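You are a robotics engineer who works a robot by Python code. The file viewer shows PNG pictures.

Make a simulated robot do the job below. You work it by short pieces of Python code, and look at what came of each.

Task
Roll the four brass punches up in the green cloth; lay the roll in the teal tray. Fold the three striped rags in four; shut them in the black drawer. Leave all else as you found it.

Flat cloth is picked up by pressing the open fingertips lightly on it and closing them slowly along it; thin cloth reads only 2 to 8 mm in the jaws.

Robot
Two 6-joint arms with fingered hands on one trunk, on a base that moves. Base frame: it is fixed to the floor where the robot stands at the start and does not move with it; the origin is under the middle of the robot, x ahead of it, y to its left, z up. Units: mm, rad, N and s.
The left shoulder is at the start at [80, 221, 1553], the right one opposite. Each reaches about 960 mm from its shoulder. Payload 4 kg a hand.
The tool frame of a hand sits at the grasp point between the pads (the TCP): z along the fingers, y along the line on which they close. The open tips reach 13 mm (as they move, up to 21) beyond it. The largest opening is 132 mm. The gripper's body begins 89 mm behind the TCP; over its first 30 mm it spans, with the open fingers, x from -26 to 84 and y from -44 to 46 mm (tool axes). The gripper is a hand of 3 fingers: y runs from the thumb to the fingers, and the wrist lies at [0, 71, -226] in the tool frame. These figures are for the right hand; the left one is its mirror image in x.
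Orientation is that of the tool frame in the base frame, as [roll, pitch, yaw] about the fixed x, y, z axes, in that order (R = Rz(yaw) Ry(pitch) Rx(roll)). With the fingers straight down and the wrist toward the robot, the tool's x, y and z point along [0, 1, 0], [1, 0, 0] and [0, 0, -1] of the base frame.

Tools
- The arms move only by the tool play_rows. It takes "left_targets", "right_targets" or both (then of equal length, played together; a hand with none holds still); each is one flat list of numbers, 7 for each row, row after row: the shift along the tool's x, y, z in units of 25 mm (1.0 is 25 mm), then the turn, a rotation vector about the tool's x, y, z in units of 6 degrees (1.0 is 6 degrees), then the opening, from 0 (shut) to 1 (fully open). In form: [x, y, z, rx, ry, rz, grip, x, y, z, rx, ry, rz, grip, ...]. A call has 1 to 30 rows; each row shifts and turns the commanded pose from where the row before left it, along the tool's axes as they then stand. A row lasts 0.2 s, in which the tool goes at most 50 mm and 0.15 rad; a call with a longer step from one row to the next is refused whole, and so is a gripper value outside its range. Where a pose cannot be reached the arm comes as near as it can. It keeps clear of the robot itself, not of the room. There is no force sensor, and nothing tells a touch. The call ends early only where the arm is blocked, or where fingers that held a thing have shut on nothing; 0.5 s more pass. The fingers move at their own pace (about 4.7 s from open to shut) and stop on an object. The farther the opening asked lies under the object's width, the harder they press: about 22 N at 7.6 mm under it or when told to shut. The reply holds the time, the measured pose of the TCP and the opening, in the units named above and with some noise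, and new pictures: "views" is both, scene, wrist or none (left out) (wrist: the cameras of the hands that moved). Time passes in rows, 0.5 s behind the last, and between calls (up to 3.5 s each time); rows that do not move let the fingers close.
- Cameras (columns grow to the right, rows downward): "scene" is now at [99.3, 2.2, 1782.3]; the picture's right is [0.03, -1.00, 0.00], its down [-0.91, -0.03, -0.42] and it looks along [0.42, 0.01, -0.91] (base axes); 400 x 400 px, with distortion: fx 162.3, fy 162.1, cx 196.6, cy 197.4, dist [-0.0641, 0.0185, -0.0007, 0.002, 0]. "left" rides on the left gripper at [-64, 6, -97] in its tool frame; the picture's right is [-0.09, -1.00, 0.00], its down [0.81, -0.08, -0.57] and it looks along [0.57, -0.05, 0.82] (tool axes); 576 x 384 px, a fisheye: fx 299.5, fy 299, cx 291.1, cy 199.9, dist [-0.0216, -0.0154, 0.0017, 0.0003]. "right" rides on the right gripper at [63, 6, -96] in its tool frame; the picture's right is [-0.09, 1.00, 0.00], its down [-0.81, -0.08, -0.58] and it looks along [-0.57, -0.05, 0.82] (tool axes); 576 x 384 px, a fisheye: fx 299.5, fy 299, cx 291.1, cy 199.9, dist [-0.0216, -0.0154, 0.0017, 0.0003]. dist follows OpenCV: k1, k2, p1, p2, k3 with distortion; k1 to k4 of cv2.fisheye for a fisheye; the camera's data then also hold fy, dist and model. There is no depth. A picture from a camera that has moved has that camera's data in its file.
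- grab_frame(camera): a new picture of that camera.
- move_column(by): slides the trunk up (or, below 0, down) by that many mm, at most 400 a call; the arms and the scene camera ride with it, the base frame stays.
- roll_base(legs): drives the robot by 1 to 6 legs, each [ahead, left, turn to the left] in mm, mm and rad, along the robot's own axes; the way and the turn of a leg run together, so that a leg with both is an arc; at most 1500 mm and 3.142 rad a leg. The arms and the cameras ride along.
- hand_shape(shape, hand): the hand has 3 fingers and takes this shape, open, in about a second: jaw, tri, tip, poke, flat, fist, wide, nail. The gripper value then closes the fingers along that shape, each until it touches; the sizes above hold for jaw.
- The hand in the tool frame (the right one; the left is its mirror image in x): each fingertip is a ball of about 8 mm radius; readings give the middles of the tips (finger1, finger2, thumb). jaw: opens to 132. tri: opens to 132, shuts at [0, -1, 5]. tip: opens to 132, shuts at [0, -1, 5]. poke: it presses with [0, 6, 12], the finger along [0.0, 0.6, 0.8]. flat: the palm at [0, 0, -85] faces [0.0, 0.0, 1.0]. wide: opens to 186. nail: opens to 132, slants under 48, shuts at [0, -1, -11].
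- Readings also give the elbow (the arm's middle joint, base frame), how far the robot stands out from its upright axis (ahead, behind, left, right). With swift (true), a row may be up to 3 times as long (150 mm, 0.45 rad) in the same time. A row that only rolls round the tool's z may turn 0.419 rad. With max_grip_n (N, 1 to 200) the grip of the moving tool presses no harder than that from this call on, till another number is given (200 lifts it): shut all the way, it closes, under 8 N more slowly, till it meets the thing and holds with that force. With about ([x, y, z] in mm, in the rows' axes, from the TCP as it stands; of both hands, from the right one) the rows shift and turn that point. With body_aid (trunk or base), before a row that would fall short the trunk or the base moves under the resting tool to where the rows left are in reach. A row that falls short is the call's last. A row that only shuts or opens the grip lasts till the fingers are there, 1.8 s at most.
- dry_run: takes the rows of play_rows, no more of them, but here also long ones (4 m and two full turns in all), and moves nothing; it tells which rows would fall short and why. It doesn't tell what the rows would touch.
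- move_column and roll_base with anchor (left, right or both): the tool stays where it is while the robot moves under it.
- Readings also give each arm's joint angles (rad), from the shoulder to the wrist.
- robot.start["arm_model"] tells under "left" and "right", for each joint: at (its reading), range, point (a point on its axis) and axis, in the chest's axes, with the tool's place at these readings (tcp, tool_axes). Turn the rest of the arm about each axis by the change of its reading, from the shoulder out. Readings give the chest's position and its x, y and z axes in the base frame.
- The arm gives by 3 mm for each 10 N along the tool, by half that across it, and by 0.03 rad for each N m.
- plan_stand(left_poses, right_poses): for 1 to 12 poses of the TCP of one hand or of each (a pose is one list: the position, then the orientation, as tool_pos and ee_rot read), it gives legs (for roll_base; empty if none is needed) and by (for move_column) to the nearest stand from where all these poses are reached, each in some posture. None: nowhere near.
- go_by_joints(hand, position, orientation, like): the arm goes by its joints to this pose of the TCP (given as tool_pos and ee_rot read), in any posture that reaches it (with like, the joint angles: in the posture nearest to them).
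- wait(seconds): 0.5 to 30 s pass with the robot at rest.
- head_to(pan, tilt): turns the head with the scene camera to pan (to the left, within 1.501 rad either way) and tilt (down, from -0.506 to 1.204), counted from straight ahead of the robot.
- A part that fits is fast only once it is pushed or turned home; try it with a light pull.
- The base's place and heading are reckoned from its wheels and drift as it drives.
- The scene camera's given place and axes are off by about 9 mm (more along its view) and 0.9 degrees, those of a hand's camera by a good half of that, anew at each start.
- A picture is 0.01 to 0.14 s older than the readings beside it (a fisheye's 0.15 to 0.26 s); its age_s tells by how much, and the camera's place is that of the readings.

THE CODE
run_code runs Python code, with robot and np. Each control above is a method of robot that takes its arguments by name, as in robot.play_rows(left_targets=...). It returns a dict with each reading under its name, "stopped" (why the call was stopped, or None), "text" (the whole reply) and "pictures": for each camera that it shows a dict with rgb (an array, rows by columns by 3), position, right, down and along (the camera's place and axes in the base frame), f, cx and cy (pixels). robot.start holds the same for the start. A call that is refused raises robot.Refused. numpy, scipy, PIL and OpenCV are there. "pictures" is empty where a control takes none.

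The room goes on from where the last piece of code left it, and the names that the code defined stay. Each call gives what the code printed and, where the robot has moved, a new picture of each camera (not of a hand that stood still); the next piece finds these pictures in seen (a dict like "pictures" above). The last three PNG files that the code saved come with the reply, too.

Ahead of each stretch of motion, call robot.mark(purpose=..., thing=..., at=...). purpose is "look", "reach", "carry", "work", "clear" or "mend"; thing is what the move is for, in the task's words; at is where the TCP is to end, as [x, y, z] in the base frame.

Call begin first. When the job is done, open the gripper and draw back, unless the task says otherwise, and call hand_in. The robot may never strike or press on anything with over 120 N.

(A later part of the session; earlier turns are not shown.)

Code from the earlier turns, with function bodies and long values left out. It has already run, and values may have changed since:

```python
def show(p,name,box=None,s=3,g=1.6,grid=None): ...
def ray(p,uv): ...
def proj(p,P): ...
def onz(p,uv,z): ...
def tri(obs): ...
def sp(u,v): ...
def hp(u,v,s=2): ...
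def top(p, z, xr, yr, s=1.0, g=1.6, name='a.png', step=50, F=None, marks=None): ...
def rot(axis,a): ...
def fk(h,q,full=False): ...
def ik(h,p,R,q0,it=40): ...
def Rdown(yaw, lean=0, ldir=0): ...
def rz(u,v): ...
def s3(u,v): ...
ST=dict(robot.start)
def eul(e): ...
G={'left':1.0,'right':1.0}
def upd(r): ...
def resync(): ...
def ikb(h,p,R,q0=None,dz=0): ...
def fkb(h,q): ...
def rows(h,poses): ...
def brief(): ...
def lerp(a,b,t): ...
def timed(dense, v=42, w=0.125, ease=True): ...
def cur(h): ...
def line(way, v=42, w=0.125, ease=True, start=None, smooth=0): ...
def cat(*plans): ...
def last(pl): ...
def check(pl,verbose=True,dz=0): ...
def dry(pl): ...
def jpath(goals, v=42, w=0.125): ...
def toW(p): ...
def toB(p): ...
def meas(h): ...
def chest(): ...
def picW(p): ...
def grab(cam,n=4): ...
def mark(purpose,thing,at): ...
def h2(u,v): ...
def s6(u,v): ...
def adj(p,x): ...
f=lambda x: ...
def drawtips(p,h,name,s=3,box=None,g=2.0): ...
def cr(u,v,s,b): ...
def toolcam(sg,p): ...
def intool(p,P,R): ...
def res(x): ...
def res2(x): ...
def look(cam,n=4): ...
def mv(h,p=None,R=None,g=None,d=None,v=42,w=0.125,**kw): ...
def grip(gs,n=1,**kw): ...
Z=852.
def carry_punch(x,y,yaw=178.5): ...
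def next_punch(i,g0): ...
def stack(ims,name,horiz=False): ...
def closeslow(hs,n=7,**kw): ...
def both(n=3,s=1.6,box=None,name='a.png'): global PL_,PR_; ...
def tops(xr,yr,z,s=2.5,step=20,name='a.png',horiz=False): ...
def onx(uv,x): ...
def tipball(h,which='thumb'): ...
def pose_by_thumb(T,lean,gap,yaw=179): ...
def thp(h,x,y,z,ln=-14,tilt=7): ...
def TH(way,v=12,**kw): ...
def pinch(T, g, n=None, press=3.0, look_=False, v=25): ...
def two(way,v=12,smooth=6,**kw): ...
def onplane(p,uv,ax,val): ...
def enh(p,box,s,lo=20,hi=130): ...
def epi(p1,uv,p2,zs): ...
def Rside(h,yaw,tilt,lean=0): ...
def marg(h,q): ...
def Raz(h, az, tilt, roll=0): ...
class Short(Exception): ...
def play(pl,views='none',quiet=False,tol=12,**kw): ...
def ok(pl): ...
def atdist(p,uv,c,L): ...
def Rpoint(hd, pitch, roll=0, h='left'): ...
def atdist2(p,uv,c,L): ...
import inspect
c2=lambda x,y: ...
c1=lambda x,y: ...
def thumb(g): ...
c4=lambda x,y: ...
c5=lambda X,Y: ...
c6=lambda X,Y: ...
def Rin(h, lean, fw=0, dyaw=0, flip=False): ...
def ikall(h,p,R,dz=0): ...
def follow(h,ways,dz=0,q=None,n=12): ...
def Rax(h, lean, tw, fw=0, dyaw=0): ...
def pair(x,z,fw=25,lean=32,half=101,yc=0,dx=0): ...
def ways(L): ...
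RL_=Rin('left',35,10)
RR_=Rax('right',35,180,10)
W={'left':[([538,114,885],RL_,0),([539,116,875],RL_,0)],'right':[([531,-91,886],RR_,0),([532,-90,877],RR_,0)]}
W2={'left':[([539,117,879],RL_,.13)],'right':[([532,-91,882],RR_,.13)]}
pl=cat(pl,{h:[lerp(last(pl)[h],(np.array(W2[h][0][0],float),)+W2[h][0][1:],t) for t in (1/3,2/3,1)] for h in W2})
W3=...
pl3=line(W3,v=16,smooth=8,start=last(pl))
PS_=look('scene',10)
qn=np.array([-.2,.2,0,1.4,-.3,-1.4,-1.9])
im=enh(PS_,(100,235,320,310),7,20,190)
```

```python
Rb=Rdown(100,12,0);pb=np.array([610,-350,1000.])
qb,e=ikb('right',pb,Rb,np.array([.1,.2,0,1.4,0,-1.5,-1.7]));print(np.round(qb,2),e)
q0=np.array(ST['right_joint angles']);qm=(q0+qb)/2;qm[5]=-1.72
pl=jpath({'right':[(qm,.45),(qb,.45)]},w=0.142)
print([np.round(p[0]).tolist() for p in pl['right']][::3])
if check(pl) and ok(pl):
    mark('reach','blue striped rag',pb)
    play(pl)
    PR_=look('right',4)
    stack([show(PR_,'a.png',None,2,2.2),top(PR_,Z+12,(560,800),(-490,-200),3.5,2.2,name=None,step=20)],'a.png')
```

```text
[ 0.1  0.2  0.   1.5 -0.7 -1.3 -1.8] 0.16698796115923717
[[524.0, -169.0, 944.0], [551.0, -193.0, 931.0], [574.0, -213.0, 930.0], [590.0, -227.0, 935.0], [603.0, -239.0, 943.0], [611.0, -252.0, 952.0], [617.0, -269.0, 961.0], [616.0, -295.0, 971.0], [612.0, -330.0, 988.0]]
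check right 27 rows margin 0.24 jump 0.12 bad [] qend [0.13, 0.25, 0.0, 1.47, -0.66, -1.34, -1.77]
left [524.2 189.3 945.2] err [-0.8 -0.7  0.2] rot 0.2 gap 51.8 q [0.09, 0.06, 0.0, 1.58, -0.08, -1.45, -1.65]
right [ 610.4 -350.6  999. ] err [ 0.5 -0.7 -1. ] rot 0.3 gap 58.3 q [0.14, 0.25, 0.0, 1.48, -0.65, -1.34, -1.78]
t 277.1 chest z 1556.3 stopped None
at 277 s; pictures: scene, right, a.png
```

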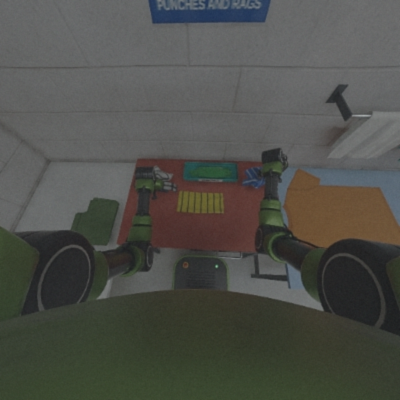

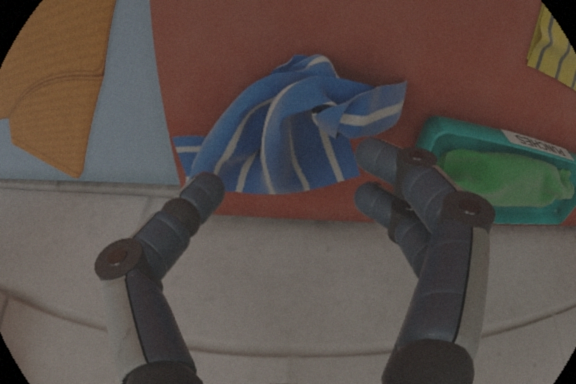

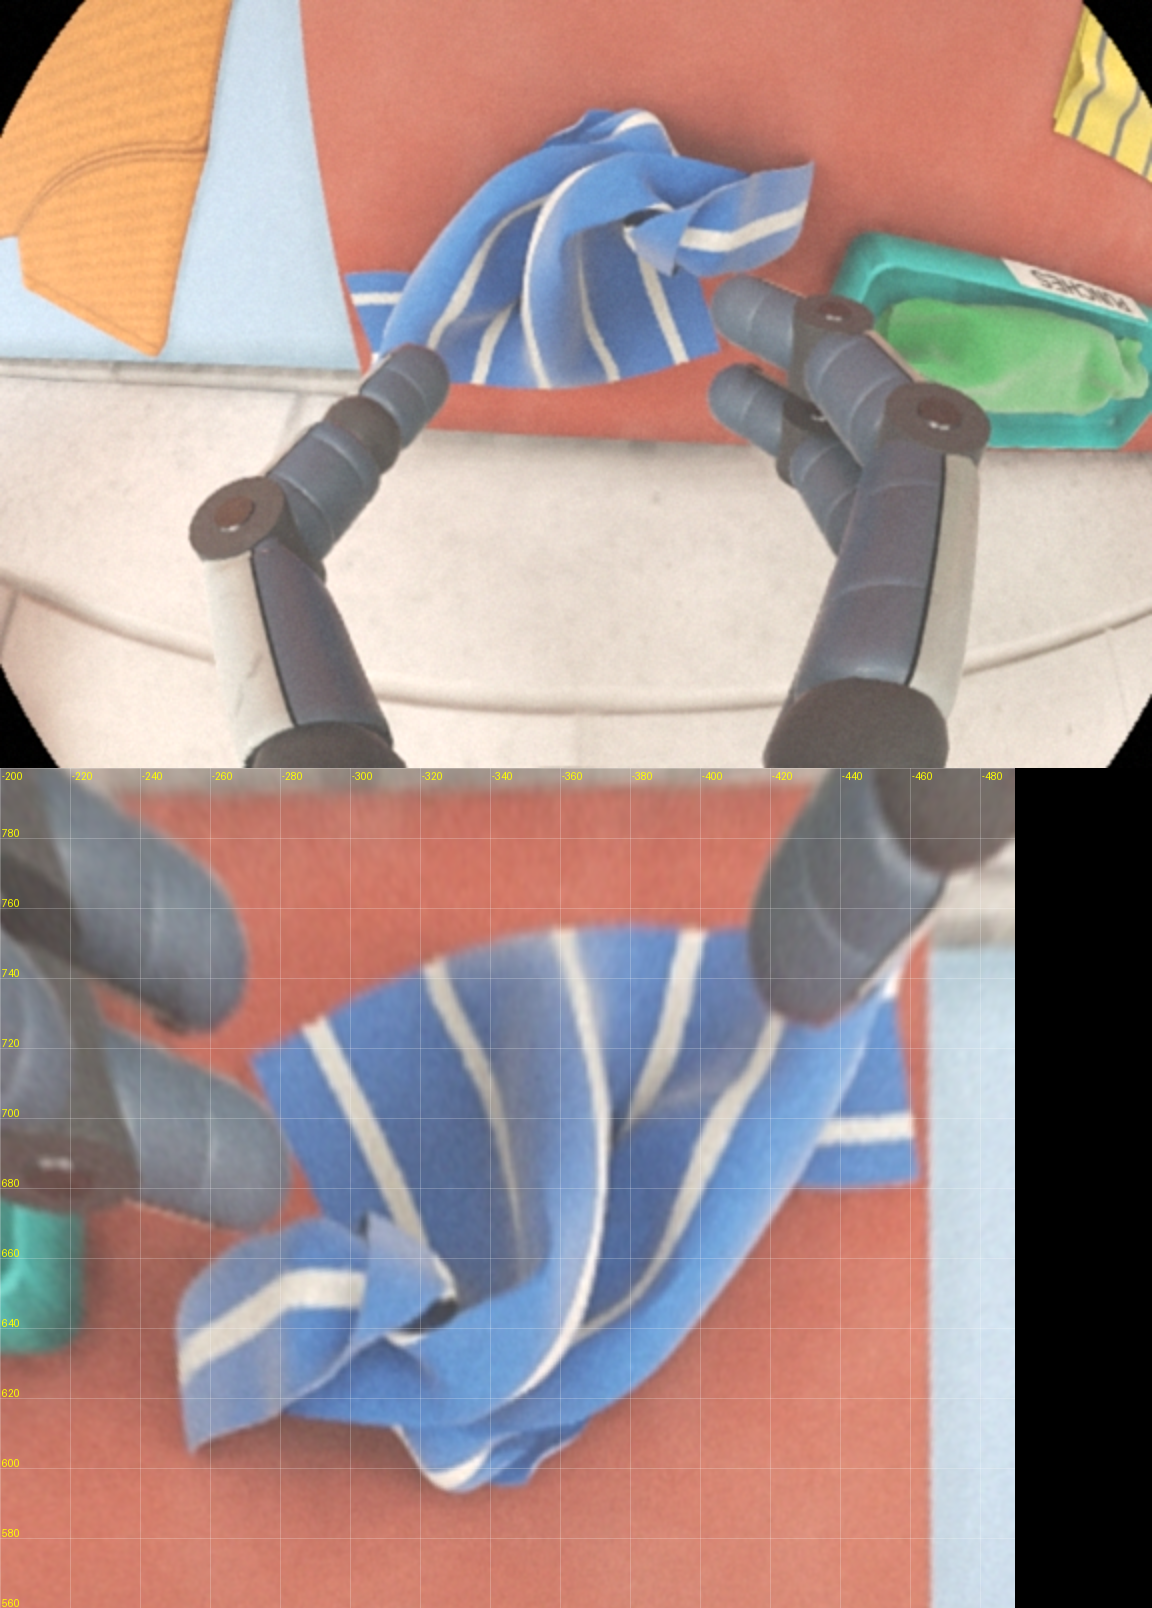

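```python
PB1=PR_
def ikat(h,p,R,base,dz,q0):
    # IK as if the base stood at base=(x,y,th) in W
    c,A=chest();Rz=rot([0,0,1],base[2]);c2_=Rz@c+[base[0],base[1],dz];A2=Rz@A
    q,e=ik(h,A2.T@(np.array(p)-c2_),A2.T@R,q0);return round(e),round(float(marg(h,q)),2)
T=[('left',[702,-317,862],Rdown(-112,1)),('right',[675,-426,862],Rdown(132,1)),('right',[680,-435,872],Rdown(130,25,130)),('left',[690,-215,900],Rside('left',-135,25,0)),
('left',[590,-195,1130],Rside('left',-135,15,35)),('right',[590,-400,1130],Rside('right',135,15,35)),('left',[420,-195,950],Rside('left',-135,15,15)),('right',[420,-400,950],Rside('right',135,15,15)),('left',[540,-195,866],Rside('left',-135,5,0)),('right',[540,-400,866],Rside('right',135,5,0))]
for base in [(40,-130,-.25),(40,-140,-.3),(50,-130,-.2)]:
    for dz in (-70,-100,-130): print(base,dz,[ikat(h,p,R,base,dz,qn) for h,p,R in T])
```

```text
(40, -130, -0.25) -70 [(65, 0.0), (0, 0.79), (25, 0.57), (0, 0.79), (0, 0.38), (0, 0.4), (0, 0.32), (0, 0.43), (0, 0.48), (0, 0.74)]
(40, -130, -0.25) -100 [(50, 0.0), (0, 0.86), (75, 0.34), (0, 0.7), (0, 0.33), (0, 0.36), (0, 0.25), (0, 0.35), (0, 0.41), (0, 0.7)]
(40, -130, -0.25) -130 [(36, 0.0), (0, 0.81), (0, 0.35), (0, 0.62), (0, 0.28), (0, 0.32), (0, 0.19), (0, 0.28), (0, 0.34), (0, 0.66)]
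(40, -140, -0.3) -70 [(49, 0.0), (0, 0.7), (33, 0.57), (0, 0.77), (0, 0.37), (0, 0.44), (0, 0.32), (0, 0.45), (0, 0.48), (0, 0.77)]
(40, -140, -0.3) -100 [(34, 0.0), (0, 0.86), (19, 0.57), (0, 0.69), (0, 0.33), (0, 0.39), (0, 0.26), (0, 0.37), (0, 0.41), (0, 0.73)]
(40, -140, -0.3) -130 [(19, 0.0), (0, 0.84), (49, 0.23), (0, 0.6), (0, 0.28), (0, 0.35), (0, 0.19), (0, 0.3), (0, 0.34), (0, 0.69)]
(50, -130, -0.2) -70 [(69, 0.0), (0, 0.9), (9, 0.0), (0, 0.79), (0, 0.38), (0, 0.34), (0, 0.31), (0, 0.38), (0, 0.47), (0, 0.73)]
(50, -130, -0.2) -100 [(54, 0.0), (0, 0.83), (0, 0.47), (0, 0.7), (0, 0.33), (0, 0.3), (0, 0.24), (0, 0.3), (0, 0.4), (0, 0.69)]
(50, -130, -0.2) -130 [(40, 0.0), (0, 0.78), (0, 0.61), (0, 0.62), (0, 0.28), (0, 0.26), (0, 0.18), (0, 0.23), (0, 0.33), (0, 0.65)]
at 277 s; pictures: none, as the robot has not moved
```

```python
for d in [(-200,40),(-230,50),(-260,50)]:
    for dz in (0,-50,-90):
        dd=np.array([*d,0])
        T=[('left',dd+[702,-317,862],Rdown(-112,1)),('right',dd+[675,-426,862],Rdown(132,1)),('right',dd+[680,-435,872],Rdown(130,25,130)),('left',dd+[690,-215,900],Rside('left',-135,25,0)),
        ('left',[570,-190,1130],Rside('left',-135,15,35)),('right',[570,-395,1130],Rside('right',135,15,35)),('left',[400,-190,950],Rside('left',-135,15,15)),('right',[400,-395,950],Rside('right',135,15,15)),('left',[510,-190,866],Rside('left',-135,5,0)),('right',[510,-395,866],Rside('right',135,5,0))]
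        print(d,dz,[ikat(h,p,R,(0,0,0),dz,qn) for h,p,R in T])
print(robot.dry_run(left_targets=rows('left',[(np.array([472,-267,900.]),Rdown(-112,1),.4)]))['text'][:700])
```

```text
(-200, 40) 0 [(119, 0.06), (0, 0.59), (0, 0.32), (0, 0.86), (0, 0.51), (0, 0.47), (0, 0.48), (0, 0.02), (31, 0.04), (0, 0.42)]
(-200, 40) -50 [(94, 0.13), (0, 0.51), (0, 0.3), (0, 0.71), (0, 0.44), (0, 0.45), (0, 0.38), (0, 0.06), (0, 0.46), (0, 0.37)]
(-200, 40) -90 [(68, 0.31), (0, 0.46), (0, 0.29), (0, 0.6), (0, 0.39), (0, 0.39), (0, 0.3), (0, 0.09), (0, 0.56), (0, 0.34)]
(-230, 50) 0 [(100, 0.15), (0, 0.59), (0, 0.31), (0, 0.81), (0, 0.51), (0, 0.47), (0, 0.48), (0, 0.02), (31, 0.04), (0, 0.42)]
(-230, 50) -50 [(67, 0.35), (0, 0.51), (0, 0.29), (0, 0.66), (0, 0.44), (0, 0.45), (0, 0.38), (0, 0.06), (0, 0.46), (0, 0.37)]
(-230, 50) -90 [(46, 0.31), (0, 0.46), (0, 0.28), (0, 0.56), (0, 0.39), (0, 0.39), (0, 0.3), (0, 0.09), (0, 0.56), (0, 0.34)]
(-260, 50) 0 [(82, 0.39), (0, 0.55), (0, 0.27), (0, 0.76), (0, 0.51), (0, 0.47), (0, 0.48), (0, 0.02), (31, 0.04), (0, 0.42)]
(-260, 50) -50 [(53, 0.34), (0, 0.47), (0, 0.25), (0, 0.63), (0, 0.44), (0, 0.45), (0, 0.38), (0, 0.06), (0, 0.46), (0, 0.37)]
(-260, 50) -90 [(32, 0.3), (0, 0.43), (0, 0.24), (0, 0.52), (0, 0.39), (0, 0.39), (0, 0.3), (0, 0.09), (0, 0.56), (0, 0.34)]
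left hand would fall short: row 1 (row 1: the arm would meet the other arm; short by 95.0 mm and 0.14 rad; no clear posture reaches the last pose from here; it does with the base 0.0 mm ahead and -200.0 to the left; with body_aid the robot looks for a place from which the rows are in reach)
left fingertips at the last pose, as now bent (base frame): [[735.0, -96.0, 894.0], [755.0, -108.0, 893.0], [782.0, -44.0, 896.0]]
at 277 s; pictures: scene
```

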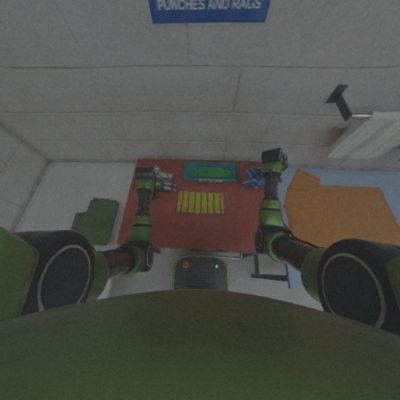

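```python
RY=Rdown(-90,1,-90);RB=Rdown(82,1,82)
pl=line({'left':[([510,110,975],lerp(cur('left'),(0,RY,0),.5)[1],.6),([492,18,965],RY,.75)],'right':[([660,-390,1000],lerp(cur('right'),(0,RB,0),.5)[1],.4),([700,-421,990],RB,.38)]},v=30,smooth=8)
if check(pl) and ok(pl):
    mark('reach','blue striped rag and yellow striped rag',[700,-421,930])
    play(pl)
    r=upd(robot.move_column(by=-60));resync();brief()
    PR_=look('right',4);PL_=look('left',3)
    stack([show(PR_,'a.png',None,1.7,2.2),top(PR_,Z+2,(600,800),(-490,-240),4,2.2,name=None,step=20)],'a.png')
    top(PB1,Z+2,(600,800),(-490,-240),4,2.2,name='b.png',step=20)
```

```text
check left 7 rows margin 0.04 jump 0.13 bad [] qend [-0.59, 0.31, 0.0, 1.32, -0.61, -1.97, -1.13]
check right 7 rows margin 0.24 jump 0.32 bad [(6, 15)] qend [0.22, 0.95, 0.0, 0.28, -0.72, -1.26, -1.41]
at 277 s; pictures: none, as the robot has not moved
```

```python
pl=line({'left':[([505,90,975],Rside('left',-90,15,15),.6),([485,25,985],Rside('left',-90,4,14),.75)],'right':[([645,-385,1003],Rdown(92,11,0),.42),([675,-412,1008],Rdown(84,10,0),.38)]},v=30,smooth=8)
if check(pl) and ok(pl):
    mark('reach','blue striped rag and yellow striped rag',[675,-412,930])
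    play(pl,quiet=True)
    r=upd(robot.move_column(by=-78));resync();brief()
    PR_=look('right',4);PL_=look('left',3)
    stack([show(PR_,'a.png',None,1.7,2.2),top(PR_,Z+2,(600,800),(-490,-240),4,2.2,name=None,step=20)],'a.png')
    top(PB1,Z+2,(600,800),(-490,-240),4,2.2,name='b.png',step=20)
```

```text
check left 7 rows margin 0.11 jump 0.15 bad [] qend [-0.63, 0.14, 0.0, 1.6, -0.67, -1.9, -1.02]
check right 7 rows margin 0.62 jump 0.10 bad [] qend [0.22, 0.56, 0.0, 1.04, -0.67, -1.39, -1.57]
left [484.1  23.7 906.9] err [0. 0. 0.] rot 0.0 gap 100.0 q [-0.64, 0.13, 0.0, 1.61, -0.67, -1.9, -1.01]
right [ 676.5 -412.5  929.5] err [0. 0. 0.] rot 0.0 gap 50.1 q [0.22, 0.56, 0.0, 1.05, -0.67, -1.39, -1.57]
t 281.2 chest z 1478.6 stopped None
at 281 s; pictures: scene, right, left, a.png, b.png
```

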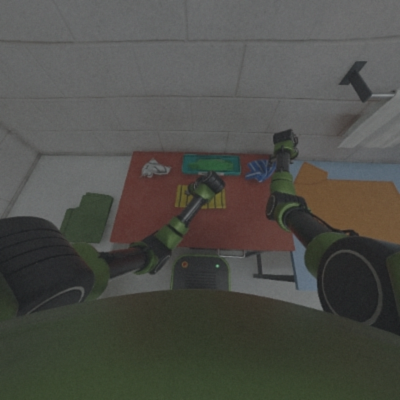

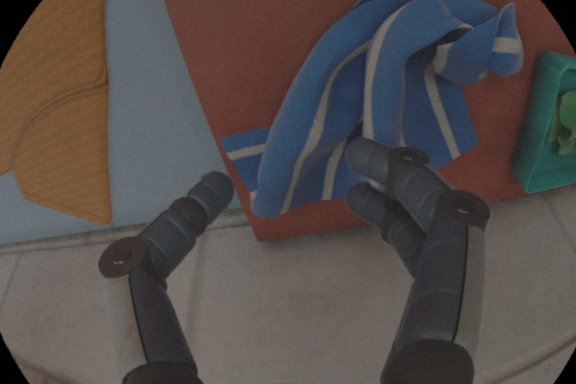

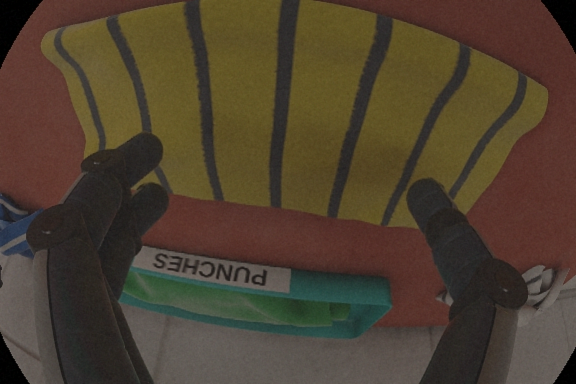

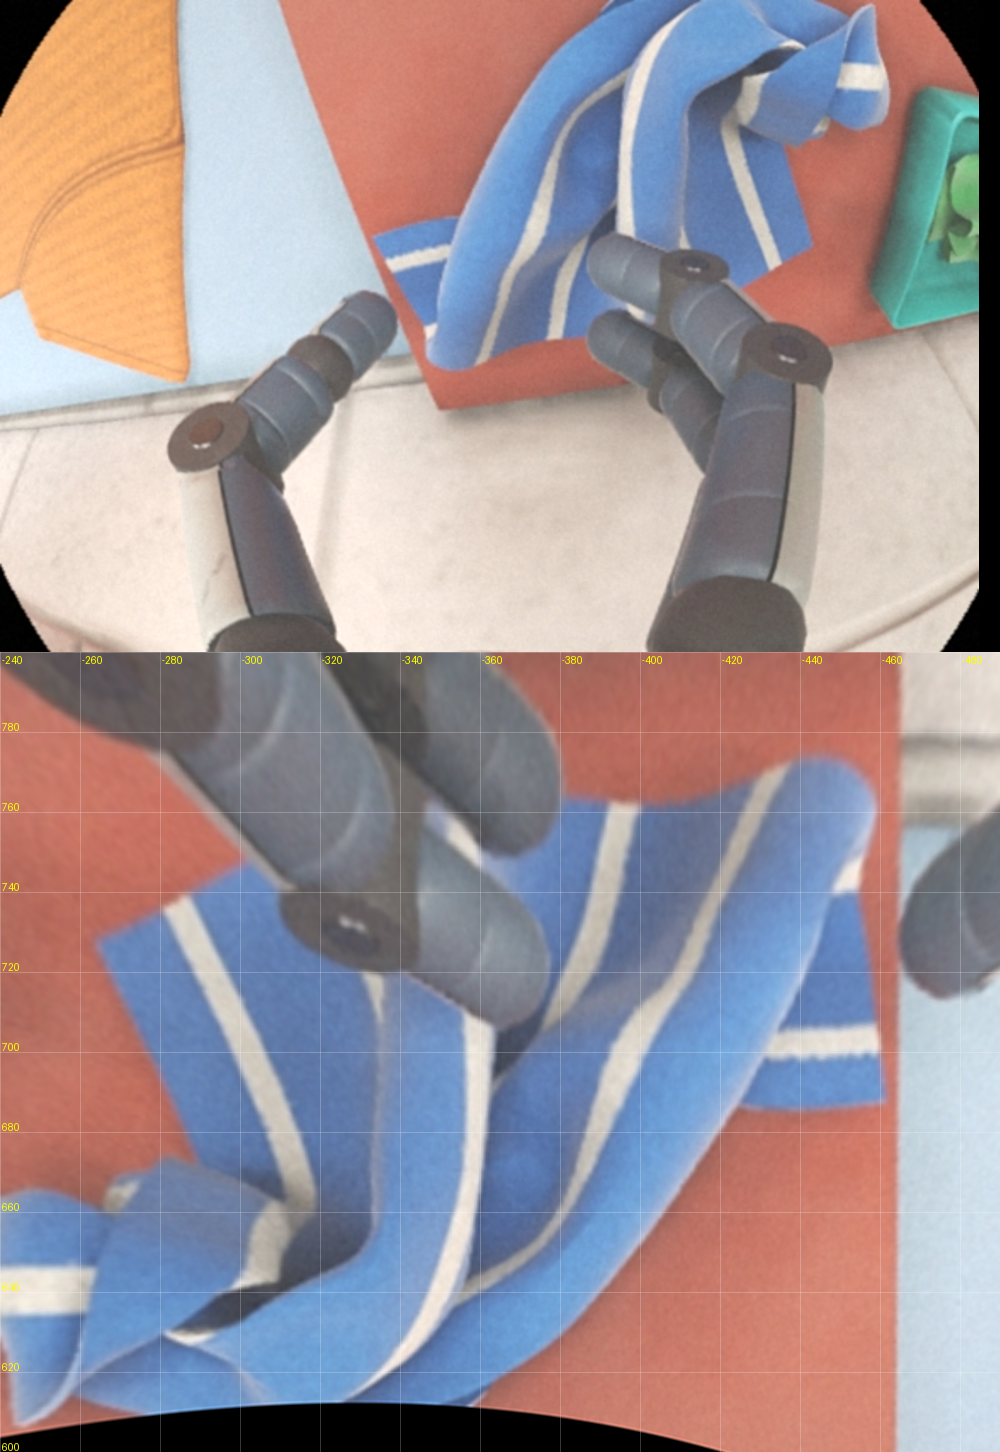

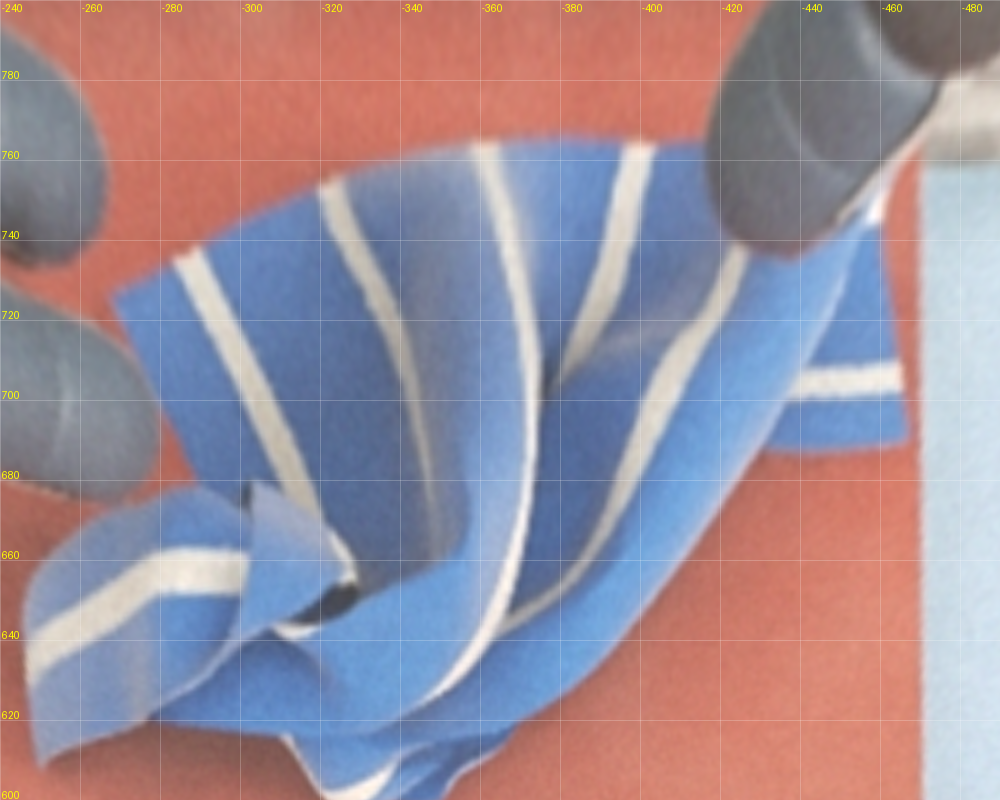

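```python
print(ST['left_fingertips'],ST['right_fingertips'])
def onsurf(h,xy,R,zs,press=2.5,which=None):
    # TCP so that the lowest (or given) tip ball presses on surface zs
    T=np.array(ST[h+'_fingertips']);zz=(T@R.T)[:,2];m=zz.min() if which is None else zz[which]
    return np.array([xy[0],xy[1],zs+8-m-press])
RB=Rdown(85,5,85);RY=Rdown(-90,1,-90)
th=np.array(ST['right_fingertips'][2])
pB=onsurf('right',np.array([699,-450])-(RB@th)[:2],RB,Z+2.5,2.8,2);pY=onsurf('left',(490,18),RY,Z+5,3.0)
print(pB,pY,(np.array(ST['left_fingertips'])@RY.T)[:,2])
gl,gr=G['left'],G['right']
pl=line({'left':[(pY+[0,0,18],RY,gl),(pY,RY,gl)],'right':[(pB+[0,0,38],RB,gr),(pB,RB,gr)]},v=14,smooth=5)
RB2=rot([0,0,1],np.radians(8))@RB
W={'left':[(pY+[-70,90,0],RY,gl),(pY+[-160,285,0],RY,gl)],'right':[(pB+[-130,25,0],RB,gr),(pB+[-185,265,0],RB2,gr)]}
pl2=line(W,v=26,smooth=7,start=last(pl))
print(check(cat(pl,pl2)),ok(cat(pl,pl2)))
```

```text
[[-12.3, 57.7, 6.6], [11.8, 57.7, 4.7], [0.7, -58.1, 3.7]] [[12.3, 33.0, 5.1], [-12.3, 33.1, 4.7], [0.2, -33.1, 3.8]]
[ 702.  -417.5  866.4] [490.   18.  867.6] [-5.6 -3.7 -4.7]
check left 23 rows margin 0.04 jump 0.10 bad [] qend [0.05, -0.35, 0.0, 1.98, -0.68, -1.58, -1.65]
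check right 23 rows margin 0.27 jump 0.33 bad [(3, 11), (4, 17), (5, 23), (6, 26), (7, 16)] qend [-0.26, 0.18, 0.0, 1.45, -0.61, -1.74, -1.43]
right hand would fall short: row 4, 5, 6, 7 (row 4: the arm is stretched; short by 9.0 mm and 0.017 rad; another posture of the arm reaches the last pose; with body_aid the robot looks for a place from which the rows are in reach)
False False
at 281 s; pictures: scene
```

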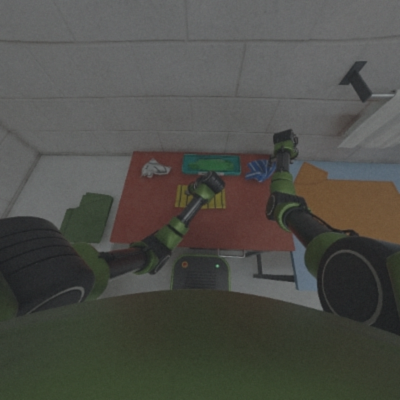

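```python
RB=rot([0,1,0],-np.radians(8))@Rdown(92,5,92)
pB=onsurf('right',np.array([699,-450])-(RB@th)[:2],RB,Z+2.5,2.8,2)
pl=line({'left':[(pY+[0,0,18],RY,gl),(pY,RY,gl)],'right':[(pB+[-4,0,38],RB,gr),(pB,RB,gr)]},v=14,smooth=5)
RB2=rot([0,0,1],np.radians(8))@RB
W={'left':[(pY+[-70,90,0],RY,gl),(pY+[-160,285,0],RY,gl)],'right':[(pB+[-130,25,0],RB,gr),(pB+[-185,265,0],RB2,gr)]}
pl2=line(W,v=26,smooth=7,start=last(pl))
if check(cat(pl,pl2)) and ok(cat(pl,pl2)):
    mark('reach','blue striped rag and yellow striped rag',pB)
    play(pl)
    PR_=look('right',2);PL_=look('left',2)
    stack([show(PR_,'a.png',None,1.7,2.2),show(PL_,'a.png',None,1.7,2.2)],'a.png')
    print(ST['left_fingertips'],ST['right_fingertips'])
```

```text
check left 22 rows margin 0.04 jump 0.12 bad [] qend [0.05, -0.35, 0.0, 1.98, -0.68, -1.58, -1.65]
check right 22 rows margin 0.43 jump 0.20 bad [] qend [-0.28, 0.06, 0.0, 1.58, -0.63, -1.58, -1.45]
left [489.5  17.9 867.5] err [-0.5 -0.1 -0.1] rot 0.1 gap 100.2 q [-0.59, 0.3, 0.0, 1.27, -0.59, -1.93, -1.09]
right [ 697.2 -417.4  867.6] err [ 0.1 -0.1  1.4] rot 0.3 gap 50.2 q [0.25, 0.74, 0.0, 0.56, -0.64, -1.07, -1.56]
t 283.0 chest z 1479.1 stopped None
[[-12.3, 57.7, 6.6], [11.8, 57.7, 4.7], [0.7, -58.1, 3.7]] [[12.3, 33.0, 5.1], [-12.3, 33.1, 4.7], [0.2, -33.1, 3.8]]
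at 283 s; pictures: scene, right, left, a.png
```

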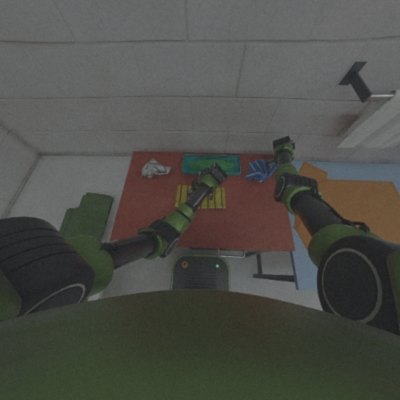

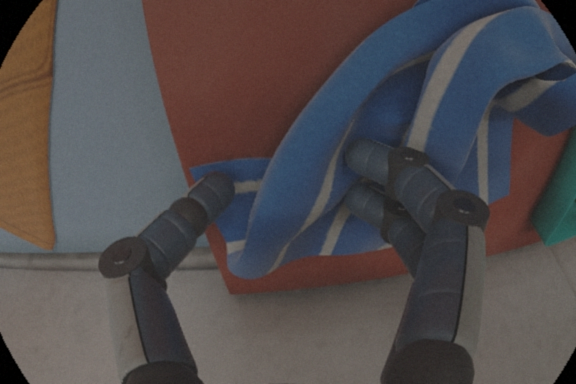

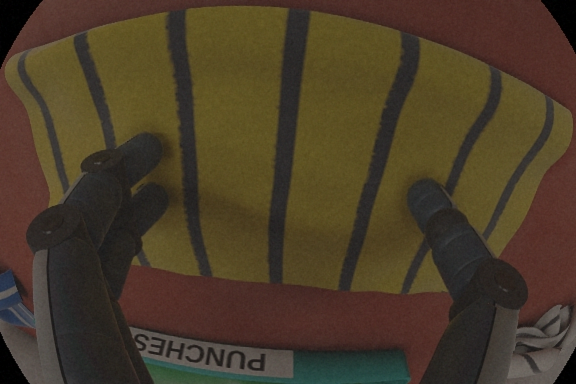

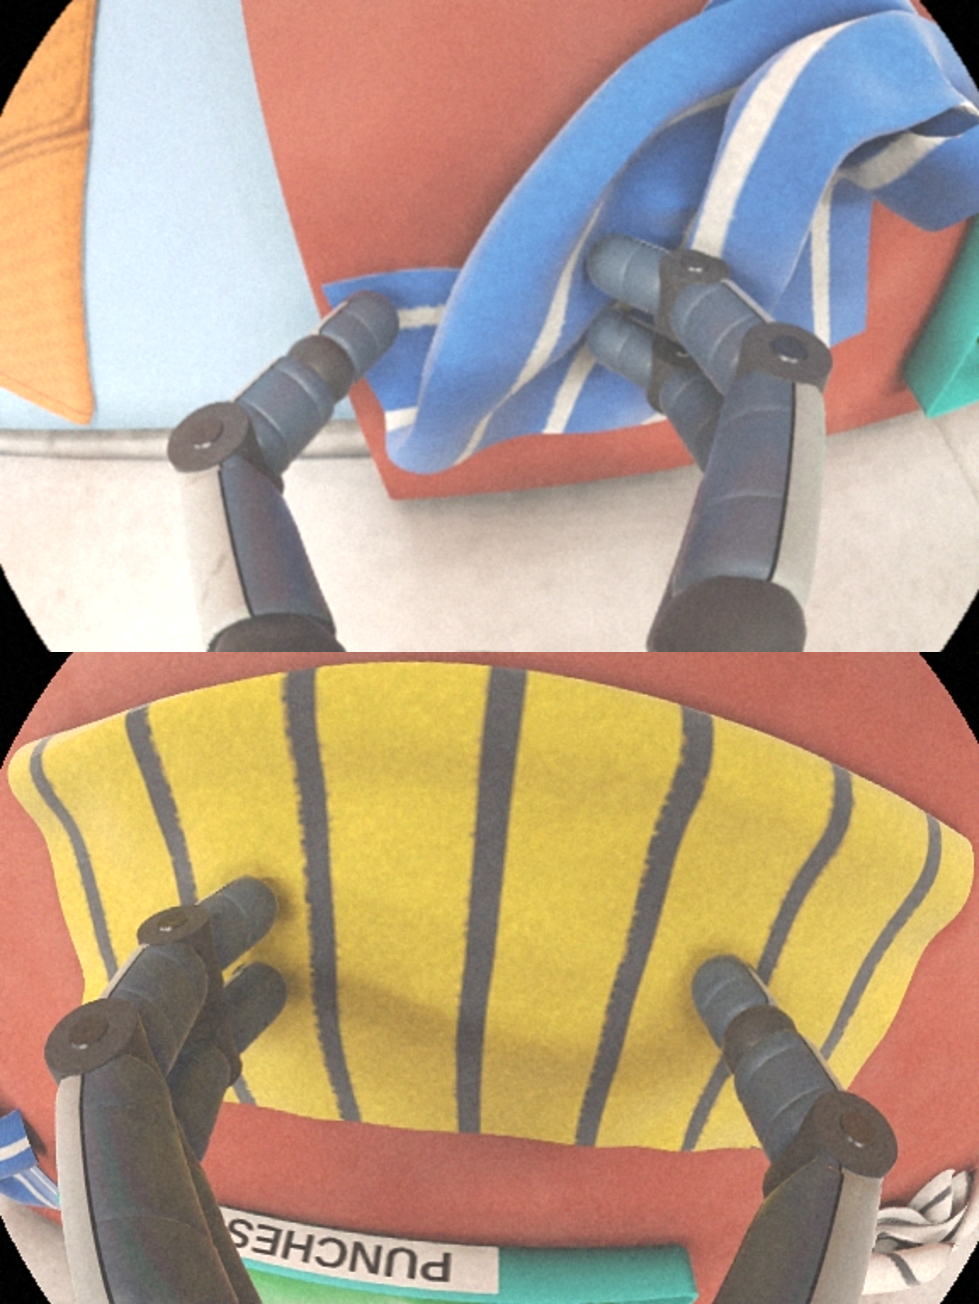

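```python
pY=pY-[0,0,2.8];pB=pB-[0,0,2.0]
pl0={'left':[(pY,RY,gl)],'right':[(pB,RB,gr)]}
W={'left':[(pY+[-70,90,0],RY,gl),(pY+[-160,285,0],RY,gl)],'right':[(pB+[-130,25,0],RB,gr),(pB+[-185,265,0],RB2,gr)]}
pl2=line(W,v=26,smooth=7,start=last(pl0));pl=cat(pl0,pl2)
A={h:P[:5] for h,P in pl.items()};Bp={h:P[5:] for h,P in pl.items()}
mark('carry','blue striped rag to the middle, yellow striped rag aside',W['right'][-1][0])
play(A)
PR_=look('right',1);PL_=look('left',1)
stack([show(PR_,'a.png',None,1.7,2.2),show(PL_,'a.png',None,1.7,2.2)],'a.png')
```

```text
left [444.3  76.4 865.3] err [-0.6  0.4  0.5] rot 0.1 gap 97.3 q [-0.53, 0.1, 0.0, 1.52, -0.62, -1.94, -1.18]
right [ 615.  -401.1  867.7] err [1.6 0.2 3.5] rot 0.5 gap 51.1 q [0.26, 0.38, 0.0, 1.16, -0.58, -1.26, -1.71]
t 284.6 chest z 1479.1 stopped None
at 285 s; pictures: scene, right, left, a.png
```

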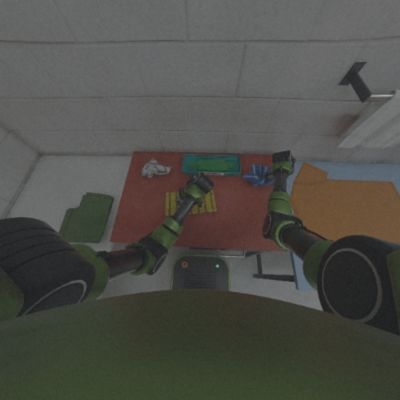

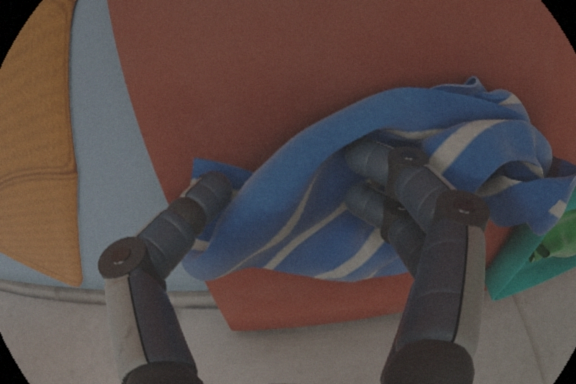

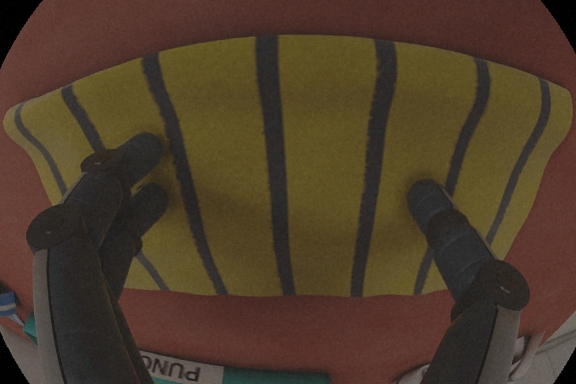

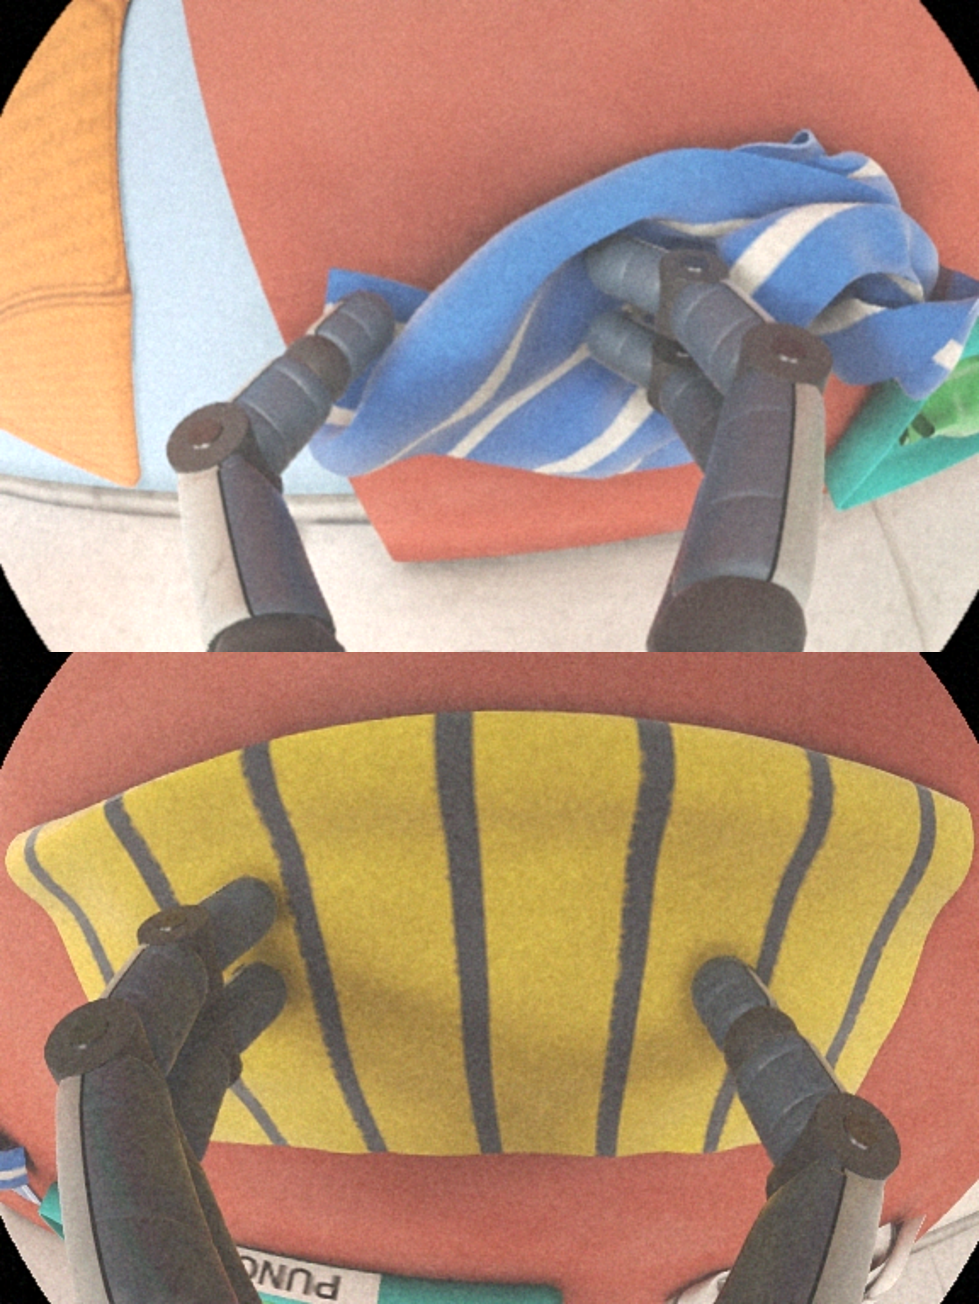

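```python
PR_=look('right',4);PS_=look('scene',8);PL_=look('left',4)
stack([top(PR_,Z+8,(540,800),(-490,-190),3.4,2.2,name=None,step=20),top(PS_,Z+8,(540,800),(-490,-190),3.4,1.8,name=None,step=20)],'a.png')
enh(PL_,(0,260,200,384),6,10,130).save('b.png')
```

```text
at 285 s; pictures: a.png, b.png
```

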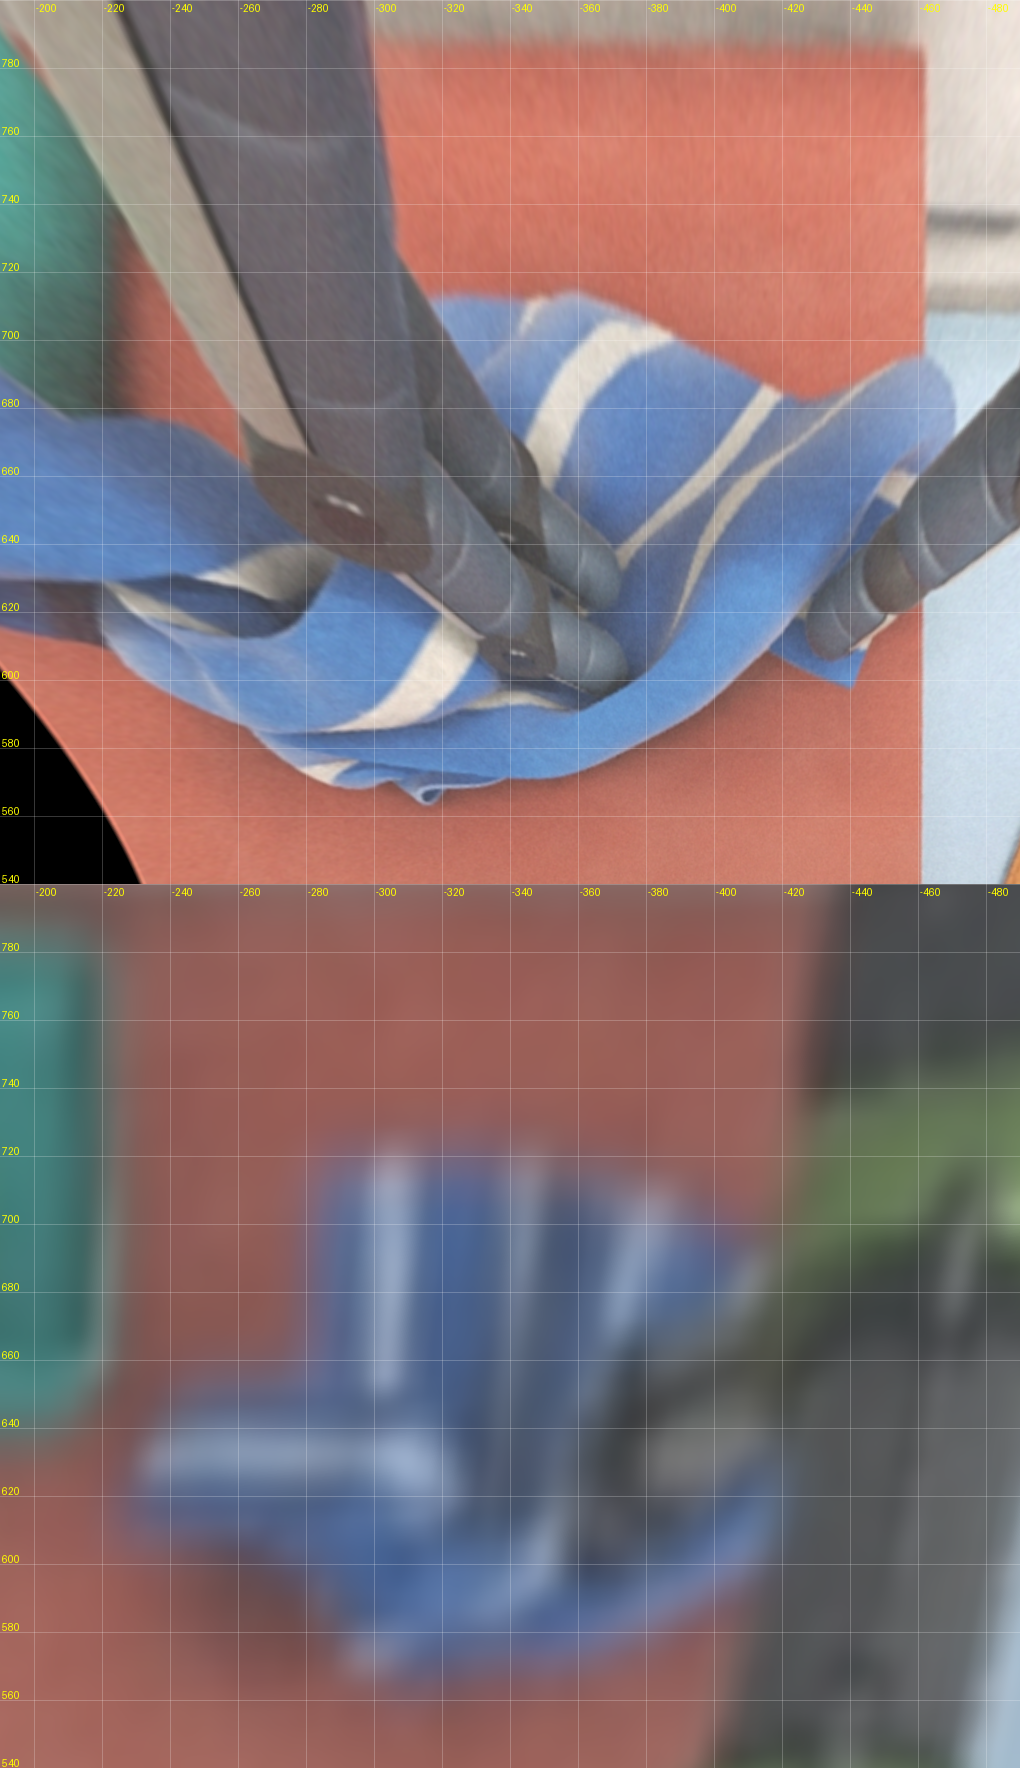

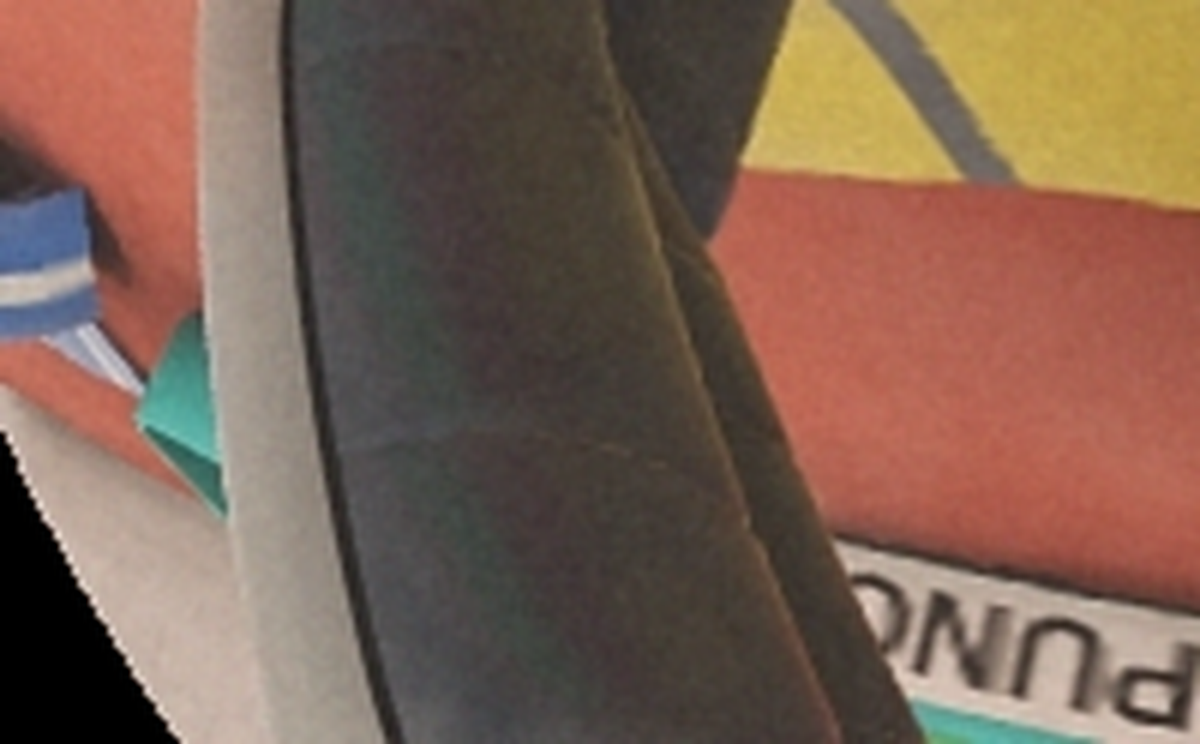

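```python
c=cur('right');cl=cur('left')
RBa=rot([0,1,0],-np.radians(4))@Rdown(93,0.3,93);thw=c[0]+c[1]@th
pa=thw-RBa@th+[0,0,0.6]
RYa=Rdown(-90,-0.4,-90);pla=cl[0]+[0,0,-1.2]
pl0=line({'left':[(pla,RYa,gl)],'right':[(pa,RBa,gr)]},v=5,w=0.06)
Rz=lambda d:rot([0,0,1],np.radians(d))
W={'left':[(np.r_[400,150,pla[2]],Rz(-4)@RYa,gl),(np.r_[330,303,pla[2]],Rz(-8)@RYa,gl)],'right':[(np.r_[535,-385,pa[2]],Rz(20)@RBa,gr),(np.r_[500,-160,pa[2]],Rz(27)@RBa,gr)]}
pl2=line(W,v=24,w=0.08,smooth=7,start=last(pl0));pl=cat(pl0,pl2)
print(pa,pla)
if check(pl) and ok(pl):
    n0=len(pl0['left'])+5
    A={h:P[:n0] for h,P in pl.items()};Bp={h:P[n0:] for h,P in pl.items()}
    play(A)
    PR_=look('right',1);PL_=look('left',1);PS_=look('scene',4)
    stack([show(PR_,'a.png',None,1.7,2.2),top(PS_,Z+8,(300,800),(-490,400),1.2,1.8,name=None,step=50)],'a.png')
```

```text
[ 613.5 -400.9  862.2] [444.9  76.  863.6]
check left 17 rows margin 0.06 jump 0.06 bad [] qend [0.03, -0.38, 0.0, 1.98, -0.7, -1.48, -1.72]
check right 17 rows margin 0.59 jump 0.10 bad [] qend [-0.29, 0.02, 0.0, 1.61, -0.67, -1.42, -1.75]
left [399.2 152.8 864.7] err [-0.9  0.1  1.1] rot 0.6 gap 97.3 q [-0.42, -0.1, 0.0, 1.75, -0.68, -1.86, -1.34]
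right [ 542.5 -369.8  866.1] err [1.  0.5 3.9] rot 0.2 gap 48.8 q [0.22, 0.13, 0.0, 1.49, -0.57, -1.19, -2.05]
t 286.6 chest z 1479.1 stopped None
at 287 s; pictures: scene, right, left, a.png
```

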